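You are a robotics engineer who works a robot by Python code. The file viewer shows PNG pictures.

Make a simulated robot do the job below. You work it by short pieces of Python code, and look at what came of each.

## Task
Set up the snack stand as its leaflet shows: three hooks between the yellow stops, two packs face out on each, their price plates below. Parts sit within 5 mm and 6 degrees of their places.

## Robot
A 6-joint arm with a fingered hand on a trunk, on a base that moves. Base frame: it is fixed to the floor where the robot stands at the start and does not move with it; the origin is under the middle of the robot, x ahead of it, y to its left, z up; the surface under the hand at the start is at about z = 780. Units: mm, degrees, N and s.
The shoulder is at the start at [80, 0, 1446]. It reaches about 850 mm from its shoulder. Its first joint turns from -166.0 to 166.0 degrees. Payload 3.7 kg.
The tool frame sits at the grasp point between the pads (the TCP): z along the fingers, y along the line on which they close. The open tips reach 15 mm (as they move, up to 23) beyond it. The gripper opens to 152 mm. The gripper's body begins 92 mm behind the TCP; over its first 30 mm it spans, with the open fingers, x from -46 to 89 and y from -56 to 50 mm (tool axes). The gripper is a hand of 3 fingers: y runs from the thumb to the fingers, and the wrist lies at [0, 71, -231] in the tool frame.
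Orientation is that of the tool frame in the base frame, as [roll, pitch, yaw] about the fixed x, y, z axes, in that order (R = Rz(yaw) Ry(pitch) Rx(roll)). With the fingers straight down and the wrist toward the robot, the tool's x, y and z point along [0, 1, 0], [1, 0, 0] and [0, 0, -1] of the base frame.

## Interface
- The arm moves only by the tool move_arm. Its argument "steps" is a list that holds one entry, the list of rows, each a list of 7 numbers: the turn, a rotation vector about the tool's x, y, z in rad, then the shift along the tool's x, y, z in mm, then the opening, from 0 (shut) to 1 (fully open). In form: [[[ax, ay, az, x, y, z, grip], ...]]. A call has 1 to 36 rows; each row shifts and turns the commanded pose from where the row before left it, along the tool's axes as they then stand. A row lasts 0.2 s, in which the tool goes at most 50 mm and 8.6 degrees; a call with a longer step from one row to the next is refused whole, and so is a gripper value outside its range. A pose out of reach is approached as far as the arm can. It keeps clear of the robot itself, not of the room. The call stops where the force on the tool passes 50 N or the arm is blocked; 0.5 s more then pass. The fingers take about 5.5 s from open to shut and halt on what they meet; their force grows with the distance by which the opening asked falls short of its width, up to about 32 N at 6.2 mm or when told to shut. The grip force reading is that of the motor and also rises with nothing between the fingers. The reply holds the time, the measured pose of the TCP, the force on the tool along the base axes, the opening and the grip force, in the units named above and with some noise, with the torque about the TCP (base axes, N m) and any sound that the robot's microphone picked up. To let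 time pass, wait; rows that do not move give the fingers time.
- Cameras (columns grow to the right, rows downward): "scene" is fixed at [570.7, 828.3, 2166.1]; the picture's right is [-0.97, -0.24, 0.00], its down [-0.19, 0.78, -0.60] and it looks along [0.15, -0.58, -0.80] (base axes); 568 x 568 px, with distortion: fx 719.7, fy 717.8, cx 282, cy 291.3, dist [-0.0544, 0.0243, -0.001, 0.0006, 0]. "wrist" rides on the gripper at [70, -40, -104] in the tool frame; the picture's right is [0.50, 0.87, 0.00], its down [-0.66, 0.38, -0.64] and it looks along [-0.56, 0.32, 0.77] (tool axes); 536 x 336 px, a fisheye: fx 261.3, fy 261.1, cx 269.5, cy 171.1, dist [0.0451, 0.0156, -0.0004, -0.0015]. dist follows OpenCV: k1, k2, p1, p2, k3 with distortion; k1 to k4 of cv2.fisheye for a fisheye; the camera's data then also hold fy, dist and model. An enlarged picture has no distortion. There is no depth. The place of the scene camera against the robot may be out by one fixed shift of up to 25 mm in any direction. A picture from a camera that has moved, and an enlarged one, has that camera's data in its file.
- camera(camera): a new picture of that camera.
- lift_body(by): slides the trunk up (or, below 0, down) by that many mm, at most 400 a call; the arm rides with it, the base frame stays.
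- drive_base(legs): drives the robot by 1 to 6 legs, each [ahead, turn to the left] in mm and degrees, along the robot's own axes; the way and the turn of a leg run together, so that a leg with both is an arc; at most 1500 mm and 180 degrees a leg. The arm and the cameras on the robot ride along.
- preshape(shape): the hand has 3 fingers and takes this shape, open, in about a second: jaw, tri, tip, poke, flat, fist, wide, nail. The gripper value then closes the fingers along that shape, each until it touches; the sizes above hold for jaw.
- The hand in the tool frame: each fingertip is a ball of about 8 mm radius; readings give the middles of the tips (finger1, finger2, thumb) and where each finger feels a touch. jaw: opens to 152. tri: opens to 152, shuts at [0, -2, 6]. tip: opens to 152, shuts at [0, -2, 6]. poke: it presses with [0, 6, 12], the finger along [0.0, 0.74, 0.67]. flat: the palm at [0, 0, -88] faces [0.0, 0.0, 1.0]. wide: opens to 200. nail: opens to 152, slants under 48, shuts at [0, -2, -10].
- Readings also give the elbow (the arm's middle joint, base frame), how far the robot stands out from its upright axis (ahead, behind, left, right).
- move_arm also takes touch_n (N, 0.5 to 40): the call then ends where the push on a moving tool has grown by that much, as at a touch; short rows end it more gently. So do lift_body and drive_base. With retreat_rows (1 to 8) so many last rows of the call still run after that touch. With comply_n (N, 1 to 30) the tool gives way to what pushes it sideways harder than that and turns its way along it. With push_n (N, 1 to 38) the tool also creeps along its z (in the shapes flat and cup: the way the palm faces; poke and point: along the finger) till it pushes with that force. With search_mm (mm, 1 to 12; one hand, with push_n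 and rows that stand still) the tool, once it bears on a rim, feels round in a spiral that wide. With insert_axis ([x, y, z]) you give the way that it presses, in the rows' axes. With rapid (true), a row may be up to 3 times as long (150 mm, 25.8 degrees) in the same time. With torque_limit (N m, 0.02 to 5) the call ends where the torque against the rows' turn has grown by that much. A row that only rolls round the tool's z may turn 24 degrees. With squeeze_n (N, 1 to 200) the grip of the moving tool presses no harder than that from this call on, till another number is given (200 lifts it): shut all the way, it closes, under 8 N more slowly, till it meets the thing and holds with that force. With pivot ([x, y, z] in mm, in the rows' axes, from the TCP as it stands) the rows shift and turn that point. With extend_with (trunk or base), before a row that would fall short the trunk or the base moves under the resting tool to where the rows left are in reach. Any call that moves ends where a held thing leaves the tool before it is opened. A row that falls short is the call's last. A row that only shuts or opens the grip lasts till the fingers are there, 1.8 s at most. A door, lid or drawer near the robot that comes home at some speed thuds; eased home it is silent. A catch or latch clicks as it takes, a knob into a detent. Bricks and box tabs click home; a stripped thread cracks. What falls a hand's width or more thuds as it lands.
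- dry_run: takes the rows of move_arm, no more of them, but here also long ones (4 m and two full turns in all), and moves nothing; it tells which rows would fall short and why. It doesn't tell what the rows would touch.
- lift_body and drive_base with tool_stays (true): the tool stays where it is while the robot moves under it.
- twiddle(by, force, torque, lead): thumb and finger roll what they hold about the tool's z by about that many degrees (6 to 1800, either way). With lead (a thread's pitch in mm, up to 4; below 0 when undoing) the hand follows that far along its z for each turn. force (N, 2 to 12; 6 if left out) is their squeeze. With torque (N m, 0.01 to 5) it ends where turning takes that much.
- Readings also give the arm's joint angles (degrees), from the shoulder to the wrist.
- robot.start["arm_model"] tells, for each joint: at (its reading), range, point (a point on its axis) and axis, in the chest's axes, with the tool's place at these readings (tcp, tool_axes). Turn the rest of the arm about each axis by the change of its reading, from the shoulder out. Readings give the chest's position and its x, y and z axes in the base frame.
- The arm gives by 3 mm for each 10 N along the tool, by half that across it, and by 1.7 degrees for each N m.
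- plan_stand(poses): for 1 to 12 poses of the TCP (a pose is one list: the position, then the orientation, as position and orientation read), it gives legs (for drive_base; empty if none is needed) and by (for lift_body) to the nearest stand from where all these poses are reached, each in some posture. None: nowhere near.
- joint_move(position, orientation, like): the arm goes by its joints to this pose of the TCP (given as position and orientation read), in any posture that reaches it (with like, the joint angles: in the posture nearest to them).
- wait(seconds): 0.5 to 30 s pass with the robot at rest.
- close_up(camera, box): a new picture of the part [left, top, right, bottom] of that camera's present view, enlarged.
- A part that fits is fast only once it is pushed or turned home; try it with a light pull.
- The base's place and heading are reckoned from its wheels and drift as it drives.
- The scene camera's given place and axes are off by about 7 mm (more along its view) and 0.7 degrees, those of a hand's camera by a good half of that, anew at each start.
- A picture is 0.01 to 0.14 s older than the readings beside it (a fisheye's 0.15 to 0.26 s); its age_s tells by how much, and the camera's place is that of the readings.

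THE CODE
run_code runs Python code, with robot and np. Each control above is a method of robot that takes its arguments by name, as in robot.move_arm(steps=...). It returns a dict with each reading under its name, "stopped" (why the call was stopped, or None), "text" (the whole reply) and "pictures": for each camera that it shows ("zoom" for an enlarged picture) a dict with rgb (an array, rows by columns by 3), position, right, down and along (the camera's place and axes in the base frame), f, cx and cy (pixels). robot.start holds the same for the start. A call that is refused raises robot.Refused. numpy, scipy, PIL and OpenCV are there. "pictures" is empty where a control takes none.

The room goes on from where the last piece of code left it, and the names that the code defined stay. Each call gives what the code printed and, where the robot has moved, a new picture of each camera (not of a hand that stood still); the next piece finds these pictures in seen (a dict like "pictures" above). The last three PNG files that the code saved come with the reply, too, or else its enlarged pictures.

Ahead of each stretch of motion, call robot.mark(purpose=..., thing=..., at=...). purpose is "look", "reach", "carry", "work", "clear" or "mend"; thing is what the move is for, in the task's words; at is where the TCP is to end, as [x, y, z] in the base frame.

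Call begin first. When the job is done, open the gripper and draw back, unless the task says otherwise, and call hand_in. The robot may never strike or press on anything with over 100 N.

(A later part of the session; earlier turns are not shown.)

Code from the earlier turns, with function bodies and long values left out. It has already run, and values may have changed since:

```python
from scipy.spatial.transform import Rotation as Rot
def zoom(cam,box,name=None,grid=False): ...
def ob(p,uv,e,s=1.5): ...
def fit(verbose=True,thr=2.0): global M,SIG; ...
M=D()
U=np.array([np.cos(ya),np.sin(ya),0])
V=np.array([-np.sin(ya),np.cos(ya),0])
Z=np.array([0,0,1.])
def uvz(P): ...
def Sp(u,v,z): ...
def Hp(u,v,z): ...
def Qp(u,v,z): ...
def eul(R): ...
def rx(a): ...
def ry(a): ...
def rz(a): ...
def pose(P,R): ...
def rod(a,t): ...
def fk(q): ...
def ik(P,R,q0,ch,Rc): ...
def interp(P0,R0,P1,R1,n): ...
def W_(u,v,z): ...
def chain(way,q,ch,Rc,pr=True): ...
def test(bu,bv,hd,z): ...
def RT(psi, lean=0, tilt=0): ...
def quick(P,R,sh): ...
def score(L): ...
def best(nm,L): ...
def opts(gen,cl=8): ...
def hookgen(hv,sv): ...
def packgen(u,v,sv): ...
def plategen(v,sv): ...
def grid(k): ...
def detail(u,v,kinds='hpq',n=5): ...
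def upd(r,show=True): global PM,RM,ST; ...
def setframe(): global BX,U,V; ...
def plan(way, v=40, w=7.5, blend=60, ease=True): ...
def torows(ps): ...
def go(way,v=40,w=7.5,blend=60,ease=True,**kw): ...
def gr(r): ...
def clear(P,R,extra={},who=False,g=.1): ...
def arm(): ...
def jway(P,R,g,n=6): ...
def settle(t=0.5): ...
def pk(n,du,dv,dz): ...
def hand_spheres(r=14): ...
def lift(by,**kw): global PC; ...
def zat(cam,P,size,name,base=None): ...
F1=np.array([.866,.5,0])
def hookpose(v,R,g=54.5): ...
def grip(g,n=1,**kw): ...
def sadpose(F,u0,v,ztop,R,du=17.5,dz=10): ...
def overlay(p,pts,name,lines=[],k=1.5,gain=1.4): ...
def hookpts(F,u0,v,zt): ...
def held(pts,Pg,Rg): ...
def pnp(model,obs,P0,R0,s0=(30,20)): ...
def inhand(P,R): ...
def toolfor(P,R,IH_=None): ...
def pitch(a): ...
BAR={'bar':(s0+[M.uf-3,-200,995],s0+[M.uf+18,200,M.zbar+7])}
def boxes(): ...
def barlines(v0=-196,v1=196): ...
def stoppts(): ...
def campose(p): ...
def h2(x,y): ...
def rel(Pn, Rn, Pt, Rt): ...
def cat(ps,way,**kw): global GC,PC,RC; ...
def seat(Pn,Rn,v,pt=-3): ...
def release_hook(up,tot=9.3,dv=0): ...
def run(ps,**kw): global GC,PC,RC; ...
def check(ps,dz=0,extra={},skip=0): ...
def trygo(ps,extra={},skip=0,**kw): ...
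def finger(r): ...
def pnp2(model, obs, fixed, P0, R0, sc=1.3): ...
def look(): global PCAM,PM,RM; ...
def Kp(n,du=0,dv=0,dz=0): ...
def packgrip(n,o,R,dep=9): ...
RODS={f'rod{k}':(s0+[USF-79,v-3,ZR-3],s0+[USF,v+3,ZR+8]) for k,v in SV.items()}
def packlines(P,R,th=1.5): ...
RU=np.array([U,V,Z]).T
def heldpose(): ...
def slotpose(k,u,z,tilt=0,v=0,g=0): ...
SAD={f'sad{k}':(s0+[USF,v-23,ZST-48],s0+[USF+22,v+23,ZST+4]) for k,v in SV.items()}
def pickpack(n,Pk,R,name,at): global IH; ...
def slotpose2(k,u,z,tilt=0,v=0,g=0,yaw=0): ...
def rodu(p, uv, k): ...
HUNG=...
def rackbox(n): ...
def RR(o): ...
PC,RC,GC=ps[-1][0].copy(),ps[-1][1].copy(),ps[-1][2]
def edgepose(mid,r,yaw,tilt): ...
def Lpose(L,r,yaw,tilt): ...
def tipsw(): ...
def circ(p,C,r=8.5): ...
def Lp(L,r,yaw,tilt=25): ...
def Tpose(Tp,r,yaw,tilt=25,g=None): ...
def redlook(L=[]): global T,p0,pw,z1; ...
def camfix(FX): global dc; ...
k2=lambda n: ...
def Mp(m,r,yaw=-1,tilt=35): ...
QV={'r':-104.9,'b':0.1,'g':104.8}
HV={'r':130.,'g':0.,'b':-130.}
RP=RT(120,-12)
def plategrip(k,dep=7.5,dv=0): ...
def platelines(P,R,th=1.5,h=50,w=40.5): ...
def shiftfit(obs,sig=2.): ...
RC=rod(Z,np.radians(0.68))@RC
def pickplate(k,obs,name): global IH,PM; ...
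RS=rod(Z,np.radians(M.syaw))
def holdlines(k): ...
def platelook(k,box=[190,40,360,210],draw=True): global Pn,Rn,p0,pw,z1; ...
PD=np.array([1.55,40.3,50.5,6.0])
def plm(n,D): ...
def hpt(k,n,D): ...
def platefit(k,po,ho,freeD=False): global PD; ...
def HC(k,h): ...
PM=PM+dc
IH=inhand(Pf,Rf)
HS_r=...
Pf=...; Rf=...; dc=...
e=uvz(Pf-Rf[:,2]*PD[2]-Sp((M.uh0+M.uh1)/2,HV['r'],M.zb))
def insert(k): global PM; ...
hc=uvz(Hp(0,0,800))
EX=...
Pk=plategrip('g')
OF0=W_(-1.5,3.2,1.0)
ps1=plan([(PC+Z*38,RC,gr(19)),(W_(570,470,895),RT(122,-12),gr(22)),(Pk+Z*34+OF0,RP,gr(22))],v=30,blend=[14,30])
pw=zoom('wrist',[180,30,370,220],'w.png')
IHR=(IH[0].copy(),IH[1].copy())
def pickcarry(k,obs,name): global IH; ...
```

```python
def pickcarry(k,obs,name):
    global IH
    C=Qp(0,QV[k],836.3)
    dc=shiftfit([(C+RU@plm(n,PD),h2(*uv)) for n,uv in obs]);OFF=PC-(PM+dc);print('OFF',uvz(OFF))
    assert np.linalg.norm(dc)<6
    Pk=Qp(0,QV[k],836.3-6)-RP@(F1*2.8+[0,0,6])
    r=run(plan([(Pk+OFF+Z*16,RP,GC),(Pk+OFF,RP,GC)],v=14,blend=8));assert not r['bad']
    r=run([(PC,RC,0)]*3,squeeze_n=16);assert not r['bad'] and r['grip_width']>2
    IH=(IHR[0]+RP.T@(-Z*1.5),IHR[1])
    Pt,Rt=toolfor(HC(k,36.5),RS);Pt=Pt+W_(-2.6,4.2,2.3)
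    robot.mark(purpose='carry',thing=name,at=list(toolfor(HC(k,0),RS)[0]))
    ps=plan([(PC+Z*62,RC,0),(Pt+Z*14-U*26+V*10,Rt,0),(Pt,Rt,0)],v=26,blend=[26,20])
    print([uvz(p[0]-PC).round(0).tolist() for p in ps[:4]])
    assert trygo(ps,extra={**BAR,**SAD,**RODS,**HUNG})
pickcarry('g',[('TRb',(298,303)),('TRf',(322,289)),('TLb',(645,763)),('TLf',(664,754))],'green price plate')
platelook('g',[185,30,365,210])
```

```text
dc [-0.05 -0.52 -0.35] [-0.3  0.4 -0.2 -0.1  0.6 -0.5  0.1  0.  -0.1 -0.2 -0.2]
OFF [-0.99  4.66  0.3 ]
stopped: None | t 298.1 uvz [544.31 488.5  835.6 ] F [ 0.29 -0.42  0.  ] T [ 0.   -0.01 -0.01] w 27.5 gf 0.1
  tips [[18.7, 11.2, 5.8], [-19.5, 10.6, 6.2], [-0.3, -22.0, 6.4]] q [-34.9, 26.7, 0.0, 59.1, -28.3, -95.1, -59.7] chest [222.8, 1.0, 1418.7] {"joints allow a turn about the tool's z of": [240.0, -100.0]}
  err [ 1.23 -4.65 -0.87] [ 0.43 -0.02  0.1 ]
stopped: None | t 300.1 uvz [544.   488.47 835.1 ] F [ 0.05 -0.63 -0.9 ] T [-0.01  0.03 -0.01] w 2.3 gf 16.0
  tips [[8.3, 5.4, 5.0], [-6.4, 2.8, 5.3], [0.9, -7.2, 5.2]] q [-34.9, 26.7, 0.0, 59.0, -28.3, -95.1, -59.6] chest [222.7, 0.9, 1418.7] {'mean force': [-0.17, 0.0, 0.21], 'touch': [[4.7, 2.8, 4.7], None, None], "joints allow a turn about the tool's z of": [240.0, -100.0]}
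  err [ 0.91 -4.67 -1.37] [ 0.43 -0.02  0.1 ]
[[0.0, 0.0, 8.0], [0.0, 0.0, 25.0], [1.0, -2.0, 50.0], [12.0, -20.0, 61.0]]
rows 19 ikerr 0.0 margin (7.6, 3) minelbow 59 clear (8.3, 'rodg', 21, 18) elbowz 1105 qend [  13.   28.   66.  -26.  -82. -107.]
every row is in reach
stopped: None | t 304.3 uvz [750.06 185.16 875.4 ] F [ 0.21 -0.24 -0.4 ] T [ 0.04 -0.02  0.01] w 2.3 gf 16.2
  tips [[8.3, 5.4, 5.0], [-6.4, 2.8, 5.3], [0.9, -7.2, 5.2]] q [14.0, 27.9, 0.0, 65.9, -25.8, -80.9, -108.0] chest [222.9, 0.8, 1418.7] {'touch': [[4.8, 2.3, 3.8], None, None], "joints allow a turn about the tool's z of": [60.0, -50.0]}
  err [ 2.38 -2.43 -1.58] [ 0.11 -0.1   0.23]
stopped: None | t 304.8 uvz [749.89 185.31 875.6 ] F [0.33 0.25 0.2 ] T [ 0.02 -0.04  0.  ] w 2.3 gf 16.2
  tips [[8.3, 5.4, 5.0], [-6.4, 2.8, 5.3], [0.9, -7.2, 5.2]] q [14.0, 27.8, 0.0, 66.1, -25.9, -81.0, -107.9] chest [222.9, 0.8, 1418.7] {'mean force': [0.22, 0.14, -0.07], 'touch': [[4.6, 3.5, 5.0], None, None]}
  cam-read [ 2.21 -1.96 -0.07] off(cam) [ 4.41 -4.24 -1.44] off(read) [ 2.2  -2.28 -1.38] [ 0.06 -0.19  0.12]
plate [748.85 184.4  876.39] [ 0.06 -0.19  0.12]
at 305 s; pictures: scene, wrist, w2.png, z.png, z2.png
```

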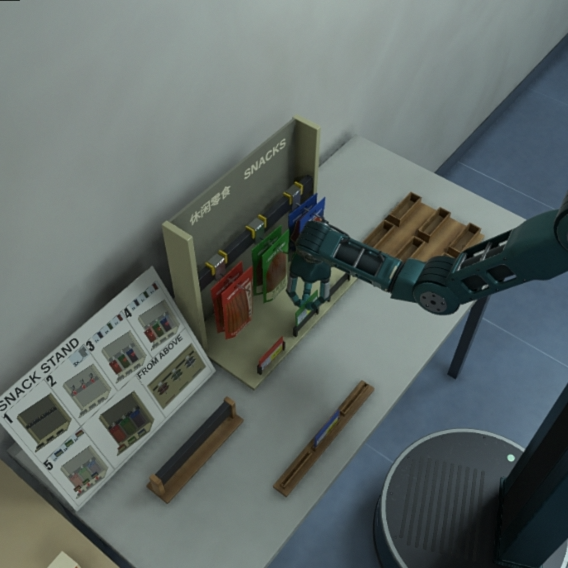

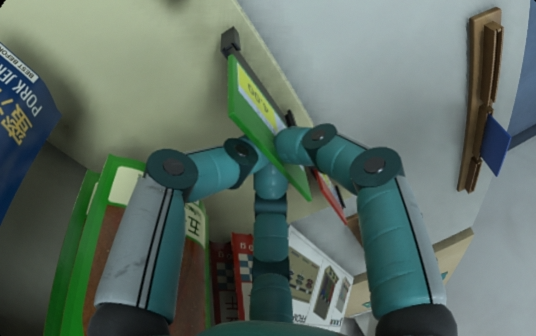

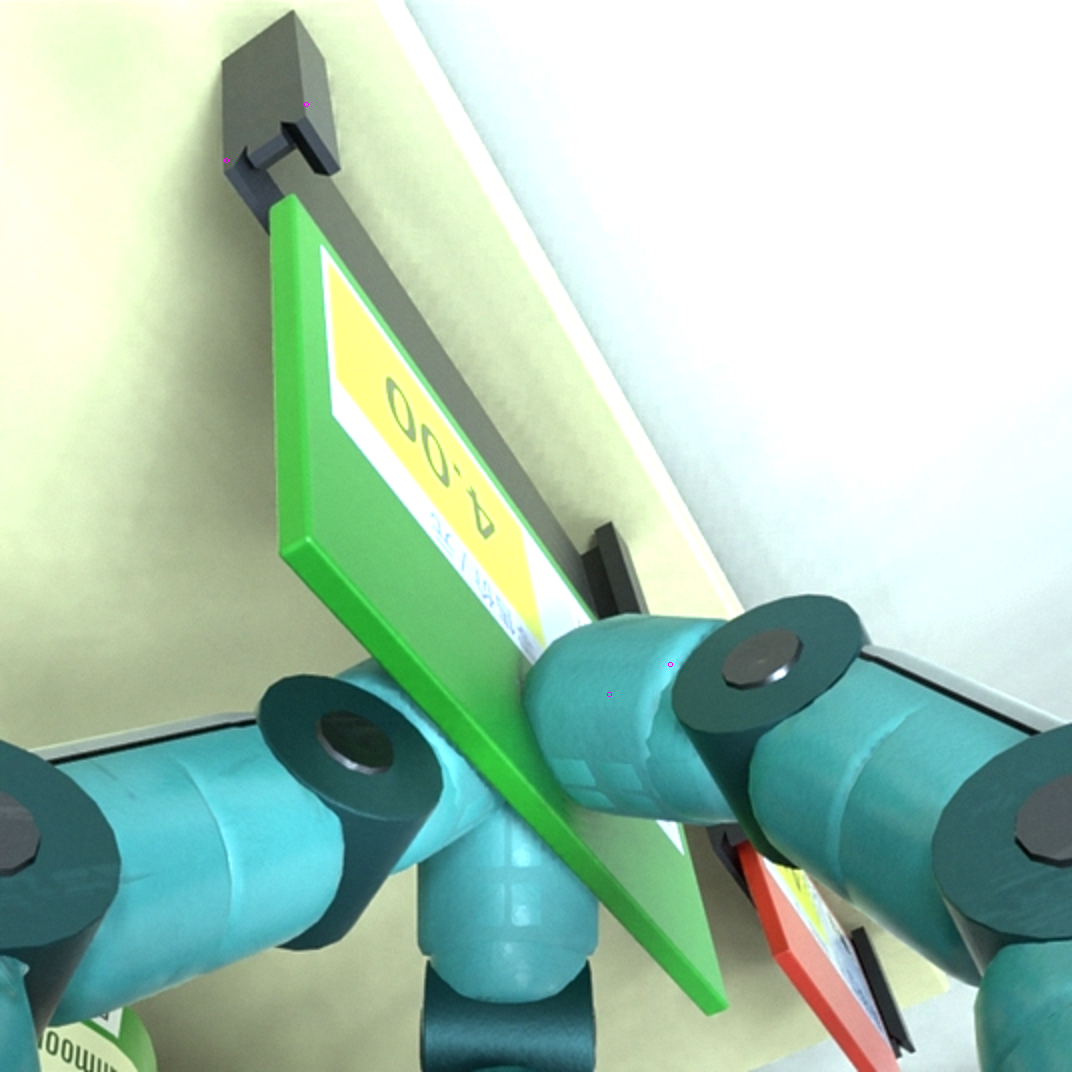

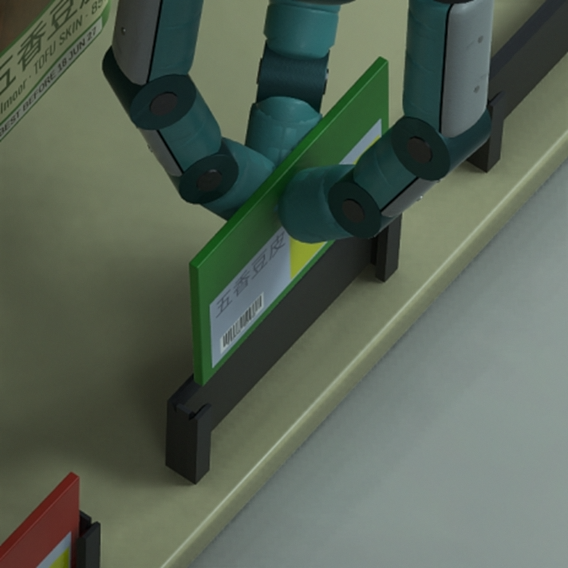

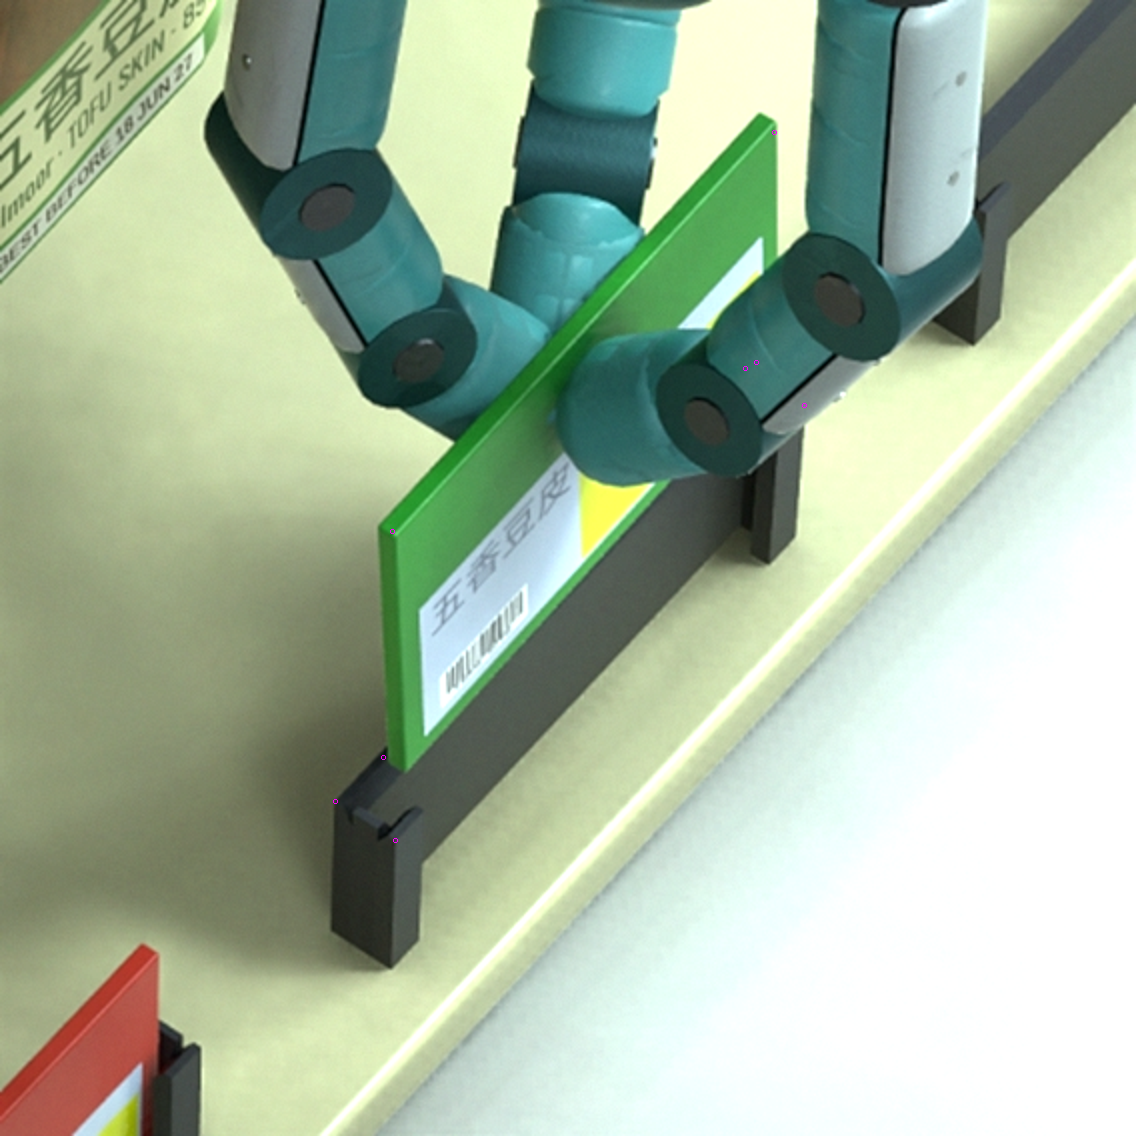

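```python
Pf,Rf,dc=platefit('g',[('w','TRb',(279,555)),('w','TRf',(310,536)),('w','BRb',(270,208)),('w','BRf',(294,193)),('w','TLb',(706,1018)),('w','TLf',(729,1008)),('s','TLb',(378,524)),('s','TLf',(397,536)),('s','BLb',(388,761)),('s','BLf',(406,772)),('s','TRb',(760,111)),('s','TRf',(777,122))],
 [('w','TRb',(223,172)),('w','TRf',(305,116)),('w','Trf',(341,170)),('w','Blf',(611,521)),('w','BRb',(221,61)),('w','BRf',(293,9)),('s','TLb',(335,801)),('s','TLf',(395,840)),('s','BLf',(391,969)),('s','BLb',(331,930)),('s','BRf',(797,535)),('s','Brf',(769,564)),('s','Blf',(420,938))])
e=uvz(Pf-Rf[:,2]*PD[2]-Sp((M.uh0+M.uh1)/2,HV['g'],M.zb))
assert abs(e[0])<2.5 and abs(e[1])<2.5
def insert(k):
    global PM
    PM=PM+dc
    h0=(Pf-HC(k,0))[2]
    ps=[(*rel(Pf,Rf,HC(k,h),RS),0) for h in [x for x in (35,32.8,30.8,29,27,24.5,21,17,13,9,5.5,3,1.5,0.3,-0.9) if x<h0-0.8]]
    robot.mark(purpose='carry',thing={'r':'red','g':'green','b':'blue'}[k]+' price plate',at=list(ps[-2][0]))
    z0=ST['position'][2]
    r=run(ps,touch_n=3);print('went down',z0-r['position'][2],'of',h0)
insert('g')
platelook('g',[190,50,370,230])
```

```text
res [-0.  -0.3  0.2  0.3 -0.2 -0.  -0.4 -0.4  0.5 -0.3  0.1  0.4  0.  -0.  -0.6 -0.7  0.2  0.4 -0.2  0.2 -0.1  0.3  0.2 -0.1  0.8  0.3 -0.3  0.5 -1.2 -0.4 -0.1 -0.4  0.9 -0.3 -0.3  0.5  0.7 -0.8  0.5 -1.   0.2 -0.2  0.8  0.1 -1.   1.  -0.   0.4 -0.7
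  0.7] 
cam [-0.68 -0.52 -0.93] sc [-0.06  0.16 -0.22] D [ 1.4  40.73 52.49  5.88]
bottom centre - holder floor centre [-0.42 -1.57 37.65] rot [-1.39  2.11  0.41]
stopped: stopped in row 8: the force on the tool changed by as much as was asked; the commanded pose now lies on the row's line, as far along as the tool got | t 306.9 uvz [747.86 184.21 865.5 ] F [-0.22 -0.75  0.7 ] T [-0.01 -0.02 -0.01] w 2.3 gf 16.1
  tips [[8.3, 5.4, 5.0], [-6.4, 2.8, 5.3], [0.9, -7.2, 5.2]] q [14.6, 25.8, 0.0, 67.0, -25.1, -78.1, -106.6] chest [222.7, 1.0, 1418.7] {'touch': [[4.6, 2.8, 4.4], None, None], "joints allow a turn about the tool's z of": [60.0, -50.0], 'stopped in row 8': "the force on the tool changed by as much as was asked; the commanded pose now lies on the row's line, as far along as the tool got"}
  err [ 1.61 -3.7  26.94] [-0.03  0.19  0.16]
time_s: 306.9
position: [759.7, -126.8, 865.5]
orientation: [168.4, 5.8, -174.1]
force: [-0.5, -0.6, 0.7]
wrist_torque: [-0.02, -0.01, -0.01]
grip_width: 2.3
grasp_force: 16.1
shape: jaw
fingertips: [[8.3, 5.4, 5.0], [-6.4, 2.8, 5.3], [0.9, -7.2, 5.2]]
touch: [[4.6, 2.8, 4.4], -, -]
joint angles: [14.6, 25.8, 0.0, 67.0, -25.1, -78.1, -106.6]
elbow: [477.2, -42.0, 1125.0]
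joints allow a turn about the tool's z of: [60.0, -50.0]
trunk travel left (down, up): [-778.0, 62.0]
robot x, y, heading: [219.4, 1.1, 0.5]
stands out: [580.0, 268.0, 304.0, 304.0]
chest position: [222.7, 1.0, 1418.7]
chest axes: [[1.0, 0.0043, 0.0], [-0.0043, 1.0, -0.0001], [0.0, 0.0001, 1.0]]
stopped in row 8: the force on the tool changed by as much as was asked; the commanded pose now lies on the row's line, as far along as the tool got
went down 10.100000000000023 of 37.59468879100564
stopped: None | t 307.4 uvz [747.82 184.3  865.5 ] F [0.54 0.01 0.5 ] T [-0.06 -0.02  0.04] w 2.3 gf 16.0
  tips [[8.3, 5.4, 5.0], [-6.4, 2.8, 5.3], [0.9, -7.2, 5.2]] q [14.5, 25.8, 0.0, 67.1, -25.1, -78.1, -106.6] chest [222.8, 0.8, 1418.7] {'mean force': [0.27, -0.3, 0.02], 'touch': [[4.7, 2.1, 4.9], None, None]}
  cam-read [ 2.48 -1.66 -0.39] off(cam) [ 2.44 -1.57 -0.39] off(read) [-0.04  0.09  0.  ] [ 0.11 -0.17 -0.1 ]
plate [747.03 183.7  865.89] [ 1.47 -2.09 -0.35]
at 307 s; pictures: scene, wrist, w2.png, z.png, z2.png
```

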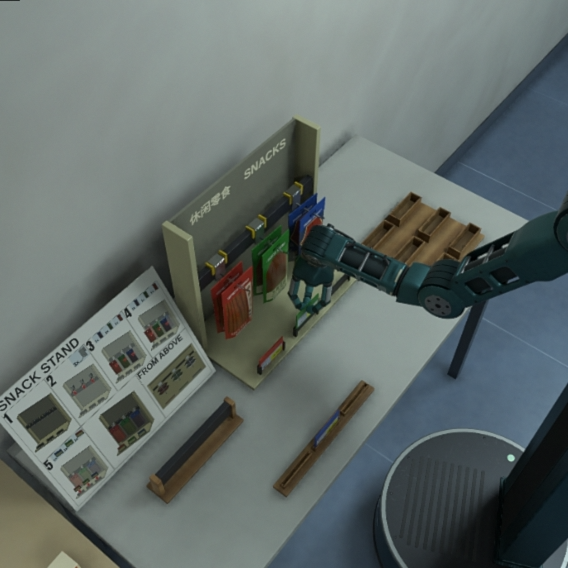

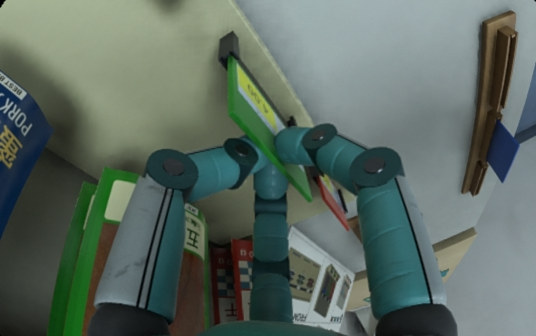

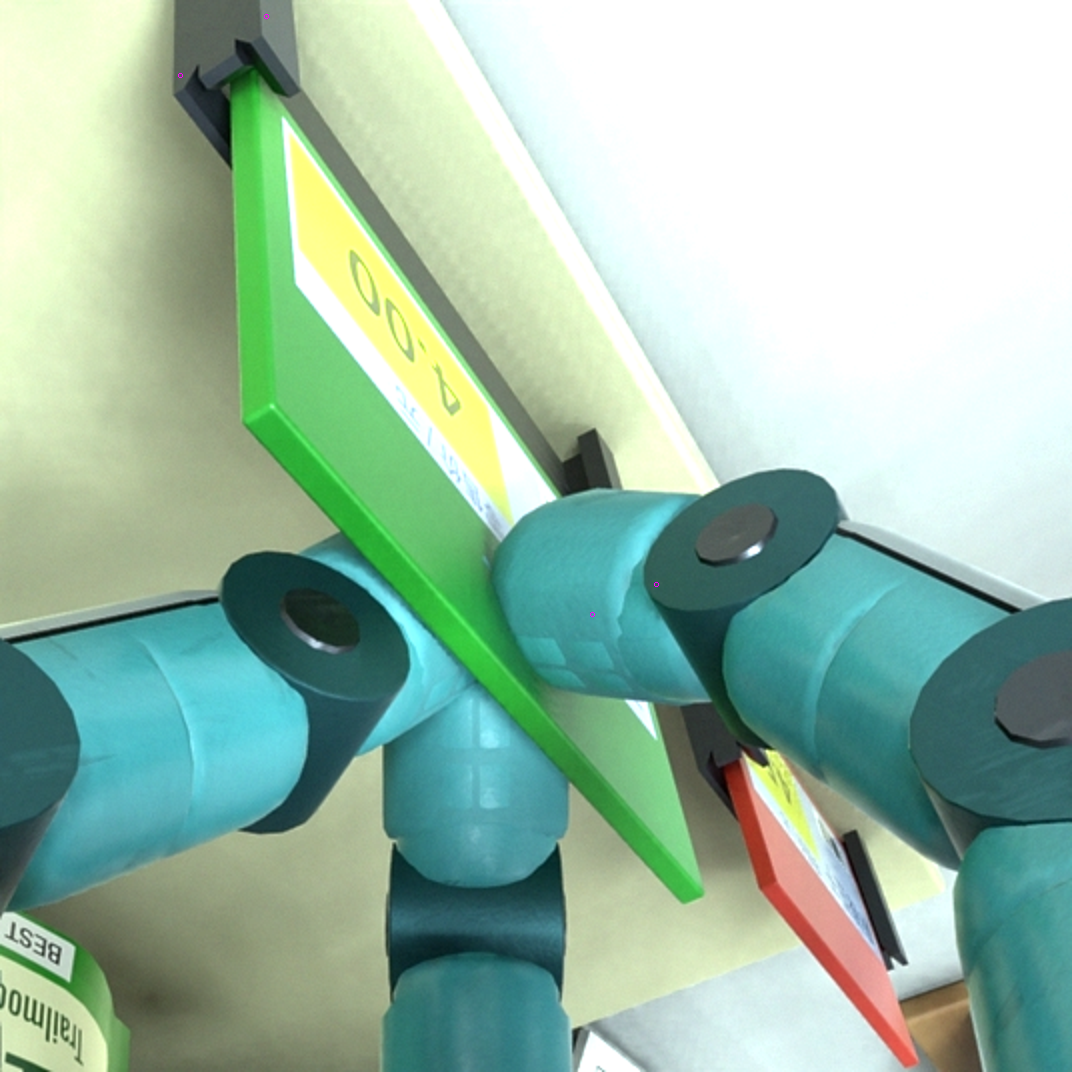

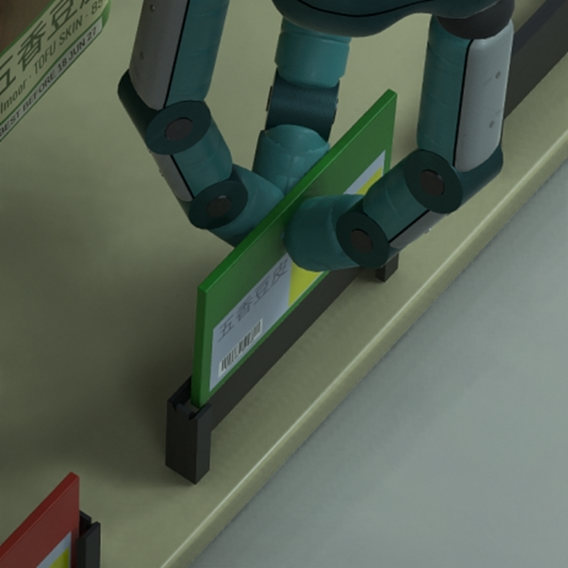

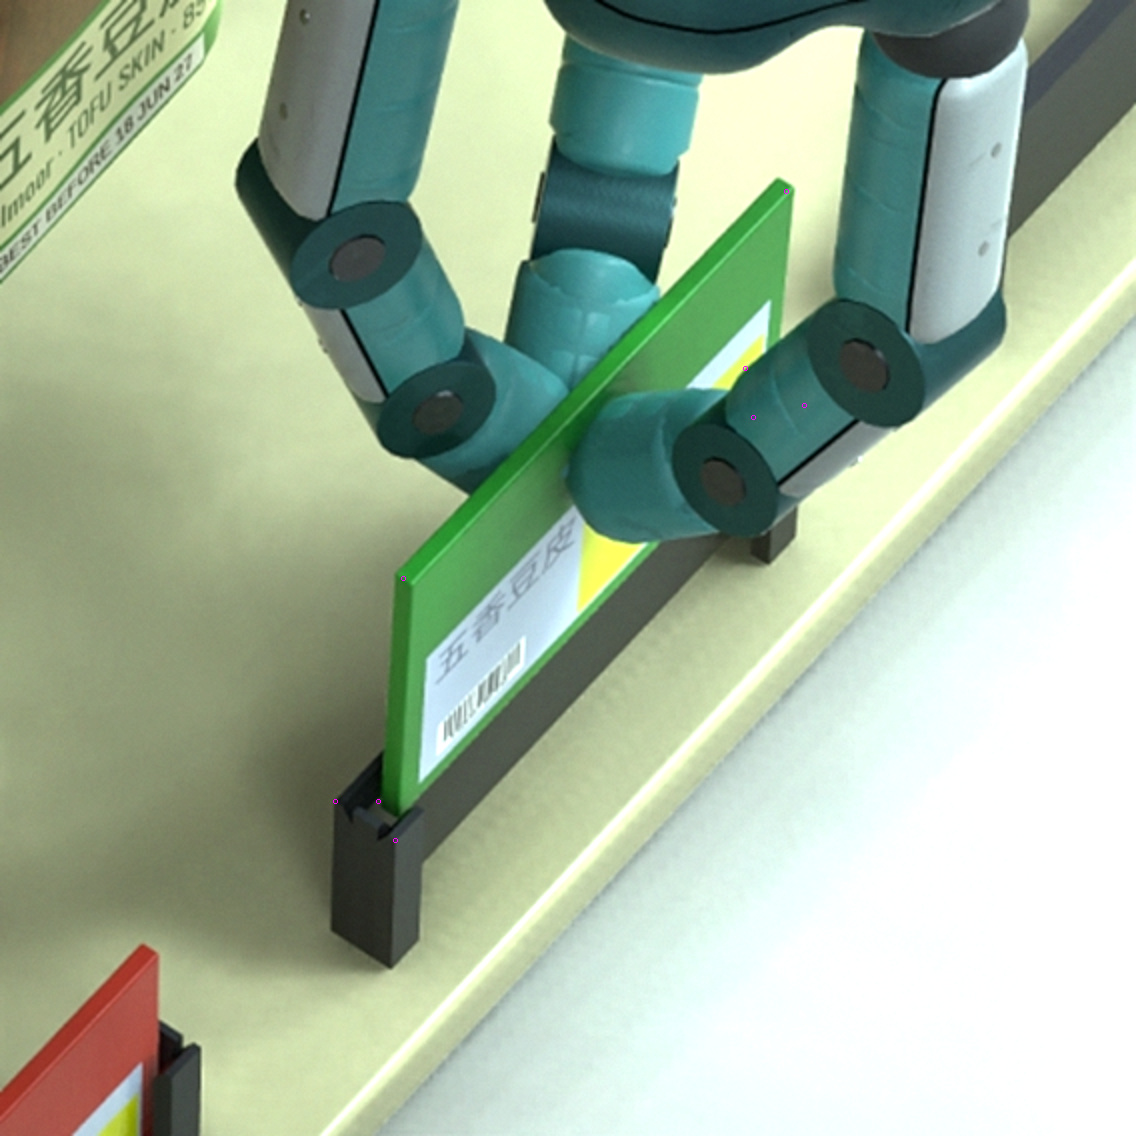

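```python
HS_g=[('s','TLb',(335,801)),('s','TLf',(395,840)),('s','BLf',(391,969)),('s','BLb',(331,930)),('s','BRf',(797,535)),('s','Brf',(769,564)),('s','Blf',(420,938))]
Pf,Rf,dc=platefit('g',[('w','TRb',(241,422)),('w','TRf',(274,404)),('w','TLb',(681,904)),('w','TLf',(705,895)),('s','TLb',(395,575)),('s','TLf',(413,587)),('s','BLb',(382,805)),('s','BLf',(400,816)),('s','TRb',(778,176)),('s','TRf',(795,187))],
 [('w','TRb',(173,94)),('w','TRf',(260,35)),('w','Trf',(301,91)),('w','Blf',(595,427))]+HS_g)
```

```text
res [ 0.   0.4 -0.2 -0.   0.5 -0.3 -0.1 -0.4 -0.  -0.3 -0.3 -0.6 -0.1  0.5 -0.6  0.6  0.4 -0.2  0.6 -0.2  0.3  0.1  0.3  0.3 -1.2 -0.5  0.7  0.5  0.6 -0.8  0.4 -0.9  0.1 -0.2  0.8  0.1 -1.1  1.1 -0.1  0.5 -0.7  0.7] 
cam [-0.84 -0.08 -2.5 ] sc [-0.09  0.18 -0.14] D [ 1.4  40.72 52.49  5.89]
bottom centre - holder floor centre [-0.22 -1.31 26.21] rot [ 0.08 -0.87 -0.14]
at 307 s; pictures: none, as the robot has not moved
```

```python
PM=PM+dc;IH=inhand(Pf,Rf)
ps=[(*rel(Pf,Rf,HC('g',h)+V*0.2,RS),0) for h in (26,25,23,20,16.5,13,9,5.5,3,1.5,0.3,-0.9)]
z0=ST['position'][2]
r=run(ps,touch_n=3.5);print('went down',z0-r['position'][2])
platelook('g',[190,50,370,230])
```

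```text
stopped: None | t 310.1 uvz [750.39 186.17 837.9 ] F [-0.05 -0.13  0.6 ] T [-0.03 -0.01 -0.01] w 2.3 gf 16.6
  tips [[8.3, 5.4, 5.0], [-6.4, 2.8, 5.3], [0.9, -7.2, 5.2]] q [14.5, 27.5, 0.0, 58.4, -25.6, -72.5, -103.8] chest [222.7, 0.7, 1418.7] {'touch': [[5.0, 2.6, 5.4], None, None], "joints allow a turn about the tool's z of": [40.0, -50.0]}
  err [ 1.55  0.37 -0.44] [ 0.32 -0.28 -0.19]
went down 27.600000000000023
stopped: None | t 310.6 uvz [750.39 186.17 837.9 ] F [-0.66 -0.5  -0.1 ] T [ 0.01 -0.02  0.03] w 2.3 gf 15.6
  tips [[8.3, 5.4, 5.0], [-6.4, 2.8, 5.3], [0.9, -7.2, 5.2]] q [14.5, 27.5, 0.0, 58.4, -25.6, -72.5, -103.7] chest [222.7, 0.7, 1418.7] {'mean force': [-0.1, -0.3, 0.42], 'touch': [[5.5, 2.4, 4.9], None, None]}
  cam-read [-0.49 -1.    0.37] off(cam) [ 1.06 -0.63 -0.07] off(read) [ 1.55  0.37 -0.44] [ 0.3  -0.26 -0.19]
plate [746.51 185.66 840.95] [ 0.2  -0.09 -0.09]
at 311 s; pictures: scene, wrist, w2.png, z.png, z2.png
```

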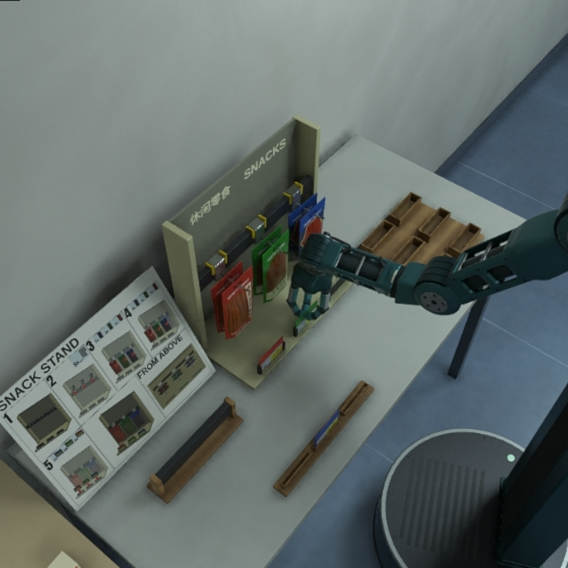

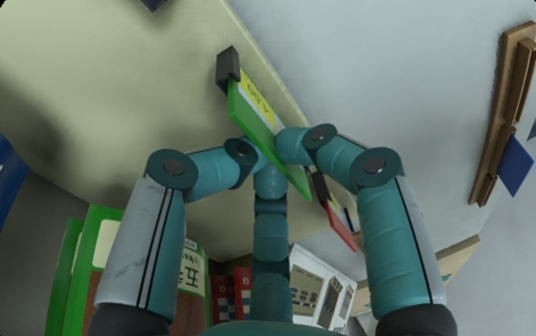

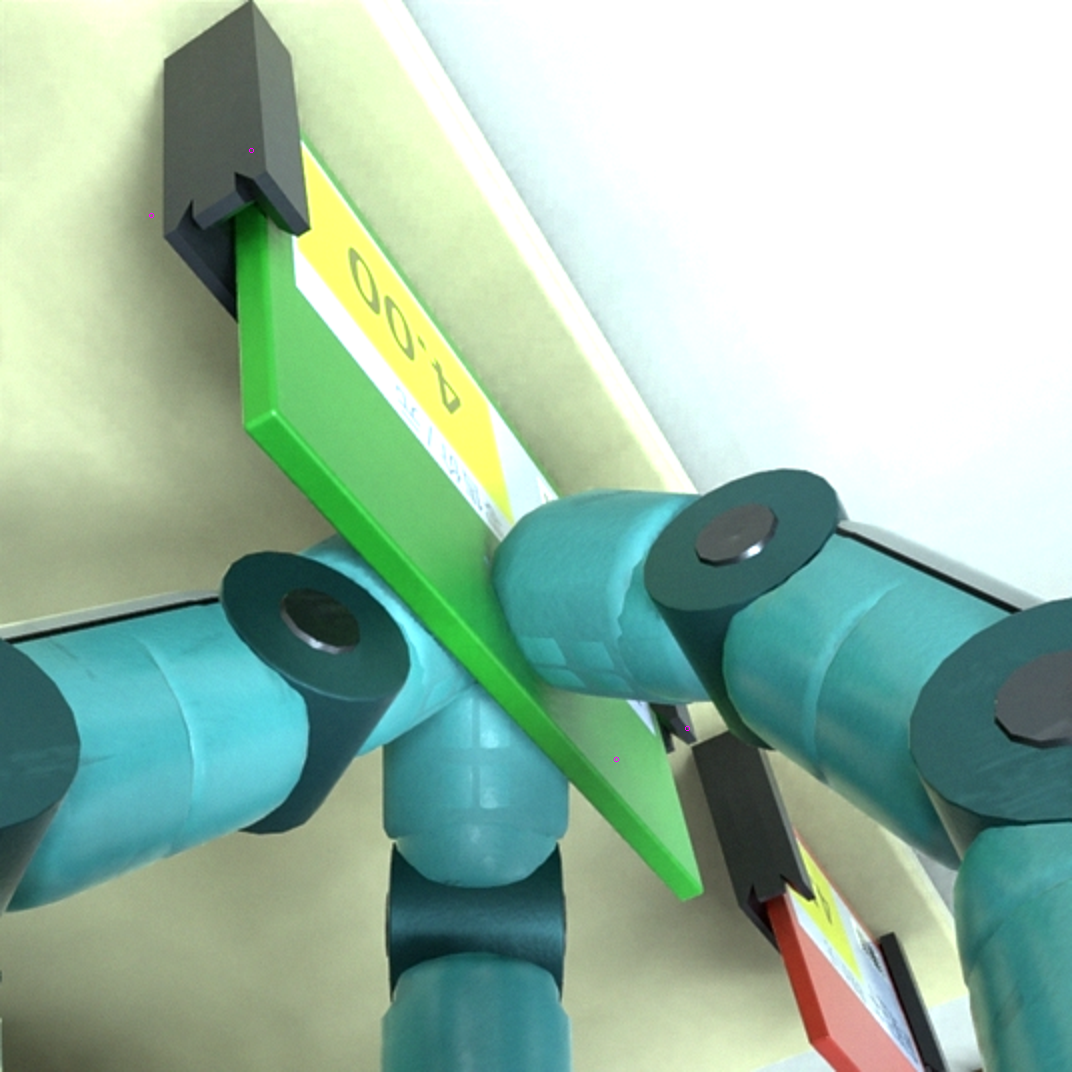

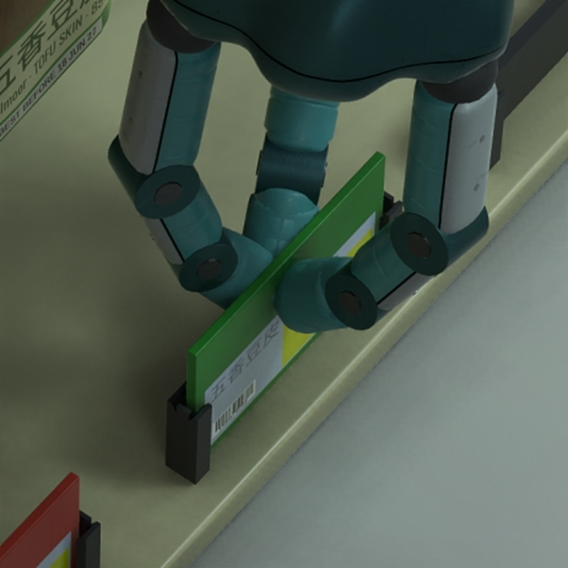

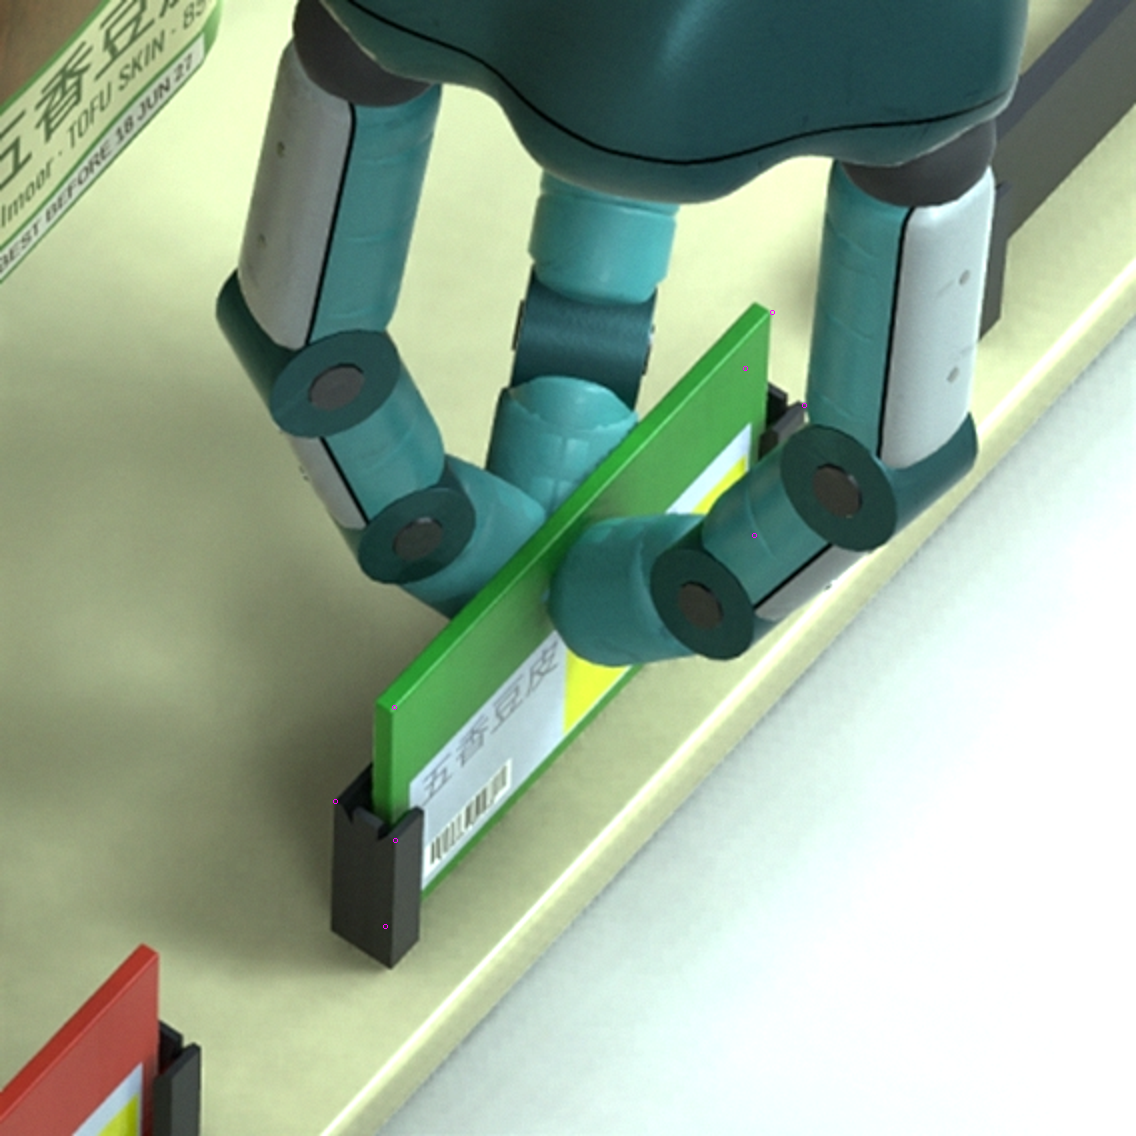

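```python
IHG=(IH[0].copy(),IH[1].copy())
robot.mark(purpose='clear',thing='green price plate',at=list(PC+Z*30))
grip(gr(15.5))
Pk=plategrip('b');OF0=W_(-0.3,0.8,0)
EX['plates']=(np.array([538,343,782.]),np.array([544,427,837.]));EX['pr']=(np.array([742,270,782.]),np.array([752,360,840.]))
ps1=plan([(PC+Z*38,RC,gr(19)),(W_(570,365,893),RT(122,-12),gr(22)),(Pk+Z*34+OF0,RP,gr(22))],v=30,blend=[14,30])
robot.mark(purpose='reach',thing='blue price plate',at=list(Pk))
assert trygo(ps1,extra=EX)
p0=look()
pw=zoom('wrist',[180,30,370,220],'w.png')
overlay(pw,platelines(Qp(0,QV['b'],836.3),RU)[0], 'w2.png',[],k=2)
```

```text
stopped: None | t 311.9 uvz [747.97 186.22 837.6 ] F [ 0.14  0.17 -0.6 ] T [-0.03  0.01  0.  ] w 15.2 gf 0.0
  tips [[14.0, 7.3, 5.5], [-13.9, 8.5, 5.9], [0.8, -15.8, 5.8]] q [14.5, 27.5, 0.0, 58.1, -25.6, -72.3, -103.7] chest [222.7, 0.8, 1418.7] {'mean force': [-0.08, -0.1, 0.41], "joints allow a turn about the tool's z of": [40.0, -50.0]}
  err [-0.86  0.42 -0.74] [ 0.32 -0.28 -0.19]
rows 13 ikerr 0.0 margin (9.8, 10) minelbow 60 clear (11.9, 'rodg', 21, 1) elbowz 1089 qend [ -26.   10.   91.  -31. -105.  -75.]
every row is in reach
stopped: None | t 314.9 uvz [544.39 383.46 869.1 ] F [-1.   -0.21 -0.2 ] T [-0.01 -0.01  0.  ] w 26.7 gf 0.2
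  tips [[19.7, 11.6, 7.0], [-18.8, 11.1, 6.4], [-0.2, -22.2, 5.5]] q [-26.3, 9.8, 0.0, 91.9, -30.7, -104.7, -75.2] chest [222.7, 0.9, 1418.7] {"joints allow a turn about the tool's z of": [20.0, -90.0]}
  err [ 0.56 -1.13  0.43] [ 0.36 -0.29 -0.02]
stopped: None | t 315.4 uvz [544.49 384.48 867.9 ] F [ 0.55 -0.52  0.6 ] T [-0.01 -0.02  0.01] w 26.7 gf 0.2
  tips [[19.7, 11.6, 7.0], [-18.8, 11.1, 6.4], [-0.2, -22.2, 5.5]] q [-26.4, 10.0, 0.0, 91.8, -30.7, -105.0, -74.8] chest [222.8, 1.0, 1418.7] {'mean force': [-0.32, 0.07, -0.4]}
  cam-read [-0.39 -0.81  0.24] off(cam) [ 0.27 -0.92 -0.53] off(read) [ 0.66 -0.1  -0.77] [ 0.34 -0.34 -0.29]
at 315 s; pictures: scene, wrist, w.png, w2.png
```

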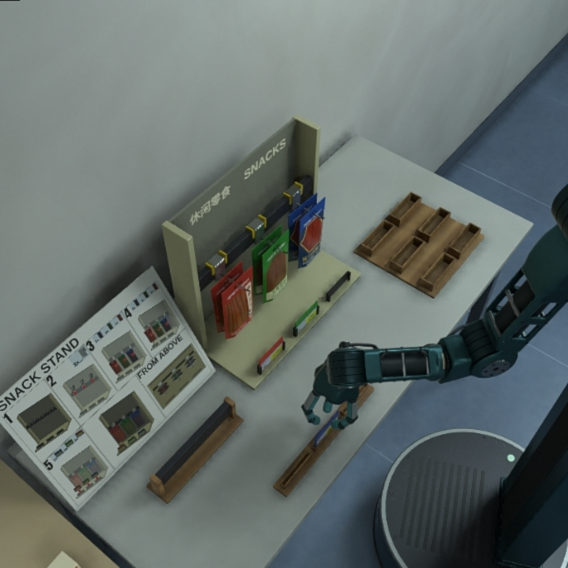

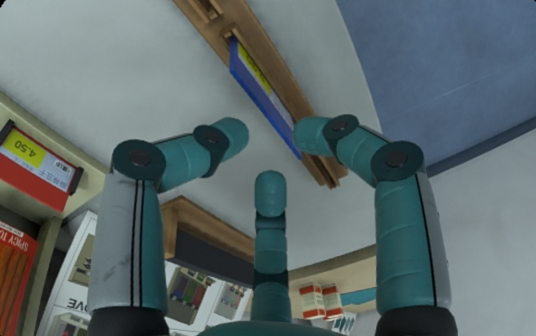

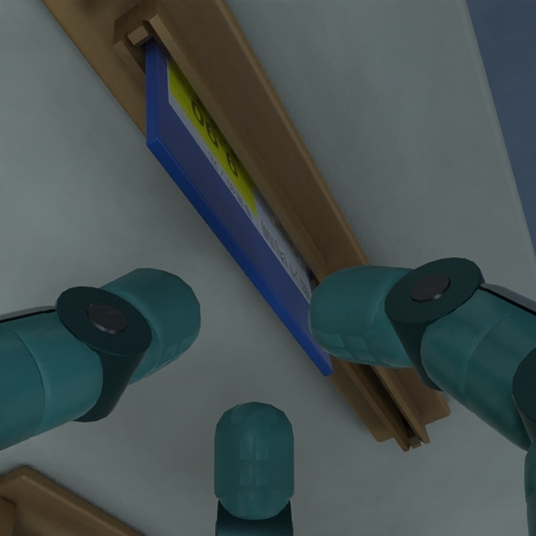

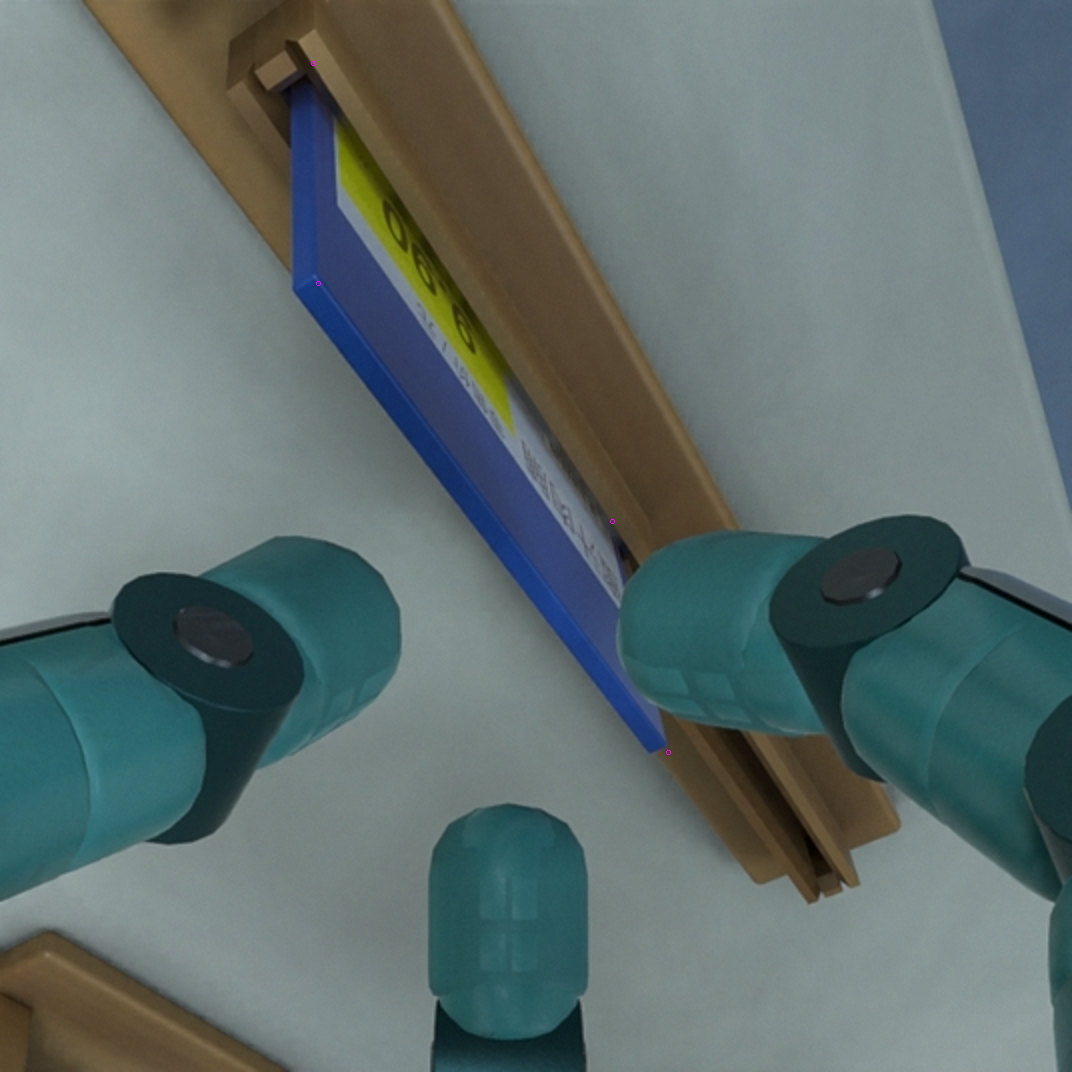

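```python
k='b';name='blue price plate'
C=Qp(0,QV[k],836.3)
dc=shiftfit([(C+RU@plm(n,PD),h2(*uv)) for n,uv in [('TRb',(292,288)),('TRf',(317,274)),('TLb',(648,754)),('TLf',(667,745))]]);OFF=PC-(PM+dc);print('OFF',uvz(OFF))
assert np.linalg.norm(dc)<6
Pk=Qp(0,QV[k],836.3-6.3)-RP@(F1*2.8+[0,0,6])
r=run(plan([(Pk+OFF+Z*16,RP,GC),(Pk+OFF,RP,GC)],v=14,blend=8));assert not r['bad']
r=run([(PC,RC,0)]*3,squeeze_n=16);assert not r['bad']
IH=((IHR[0]+RP.T@(-Z*1.5)+IHG[0])/2,Rot.from_matrix([IHR[1],IHG[1]]).mean().as_matrix())
Pt,Rt=toolfor(HC(k,36.5),RS);Pt=Pt+W_(-2.0,0.8,0.5)
robot.mark(purpose='carry',thing=name,at=list(toolfor(HC(k,0),RS)[0]))
ps=plan([(PC+Z*60,RC,0),(Pt+Z*14-U*28+V*10,Rt,0),(Pt,Rt,0)],v=26,blend=[26,20])
assert trygo(ps,extra={**BAR,**SAD,**RODS,**HUNG})
platelook('b',[185,30,365,210])
```

```text
dc [0.08 0.14 1.32] [ 0.1  0.4 -0.3 -0.3  0.4 -0.3  0.   0.2  0.1  0.   0.7]
OFF [-0.35  0.78 -0.79]
stopped: None | t 316.6 uvz [544.81 384.51 834.6 ] F [0.5  0.87 0.1 ] T [-0.01 -0.   -0.01] w 26.7 gf 0.0
  tips [[19.7, 11.6, 7.0], [-18.8, 11.1, 6.4], [-0.2, -22.2, 5.5]] q [-26.4, 9.9, 0.0, 84.4, -29.9, -98.7, -71.0] chest [222.8, 0.9, 1418.7] {"joints allow a turn about the tool's z of": [40.0, -90.0]}
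  err [ 1.23 -0.06 -0.48] [ 0.4  -0.16 -0.31]
stopped: None | t 318.6 uvz [544.49 384.48 834.8 ] F [-0.6   0.39 -0.1 ] T [-0.    0.03 -0.01] w 1.1 gf 16.3
  tips [[8.5, 5.6, 7.2], [-6.2, 3.2, 5.8], [0.3, -6.8, 4.7]] q [-26.4, 9.9, 0.0, 84.5, -29.9, -98.7, -71.0] chest [222.7, 1.0, 1418.7] {'mean force': [-0.23, 0.24, 0.25], 'touch': [[4.6, 2.1, 6.8], [-2.0, 1.5, 4.0], [0.8, -2.6, 5.2]], "joints allow a turn about the tool's z of": [40.0, -90.0]}
  err [ 0.92 -0.09 -0.28] [ 0.4  -0.16 -0.31]
rows 20 ikerr 0.0 margin (6.7, 3) minelbow 68 clear (10.9, 'rodb', 21, 19) elbowz 1085 qend [  31.   27.   68.  -21.  -74. -123.]
every row is in reach
stopped: None | t 323.1 uvz [748.46  55.22 872.6 ] F [-0.47  0.34 -0.1 ] T [-0.02  0.   -0.02] w 1.1 gf 15.6
  tips [[8.5, 5.6, 7.2], [-6.2, 3.2, 5.8], [0.3, -6.8, 4.7]] q [31.0, 26.4, 0.0, 67.9, -20.4, -74.3, -123.4] chest [222.7, 0.7, 1418.7] {'touch': [[4.7, 3.1, 6.8], None, [1.6, -2.7, 5.0]], "joints allow a turn about the tool's z of": [60.0, -40.0]}
  err [ 0.11  0.75 -1.66] [ 0.35 -0.12 -0.12]
stopped: None | t 323.6 uvz [748.27  55.14 872.4 ] F [ 0.43  1.27 -0.4 ] T [0.01 0.04 0.  ] w 1.1 gf 15.9
  tips [[8.5, 5.6, 7.2], [-6.2, 3.2, 5.8], [0.3, -6.8, 4.7]] q [31.0, 26.3, 0.0, 68.1, -20.5, -74.3, -123.4] chest [222.8, 0.7, 1418.7] {'mean force': [-0.05, -0.01, -0.47], 'touch': [[5.3, 3.6, 6.6], None, [0.3, -2.5, 5.4]]}
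  cam-read [ 0.3  -1.81  0.99] off(cam) [ 0.23 -1.13 -0.87] off(read) [-0.08  0.68 -1.86] [ 0.35 -0.23 -0.2 ]
plate [745.27  54.11 875.17] [ 0.35 -0.23 -0.2 ]
at 324 s; pictures: scene, wrist, w2.png, z.png, z2.png
```

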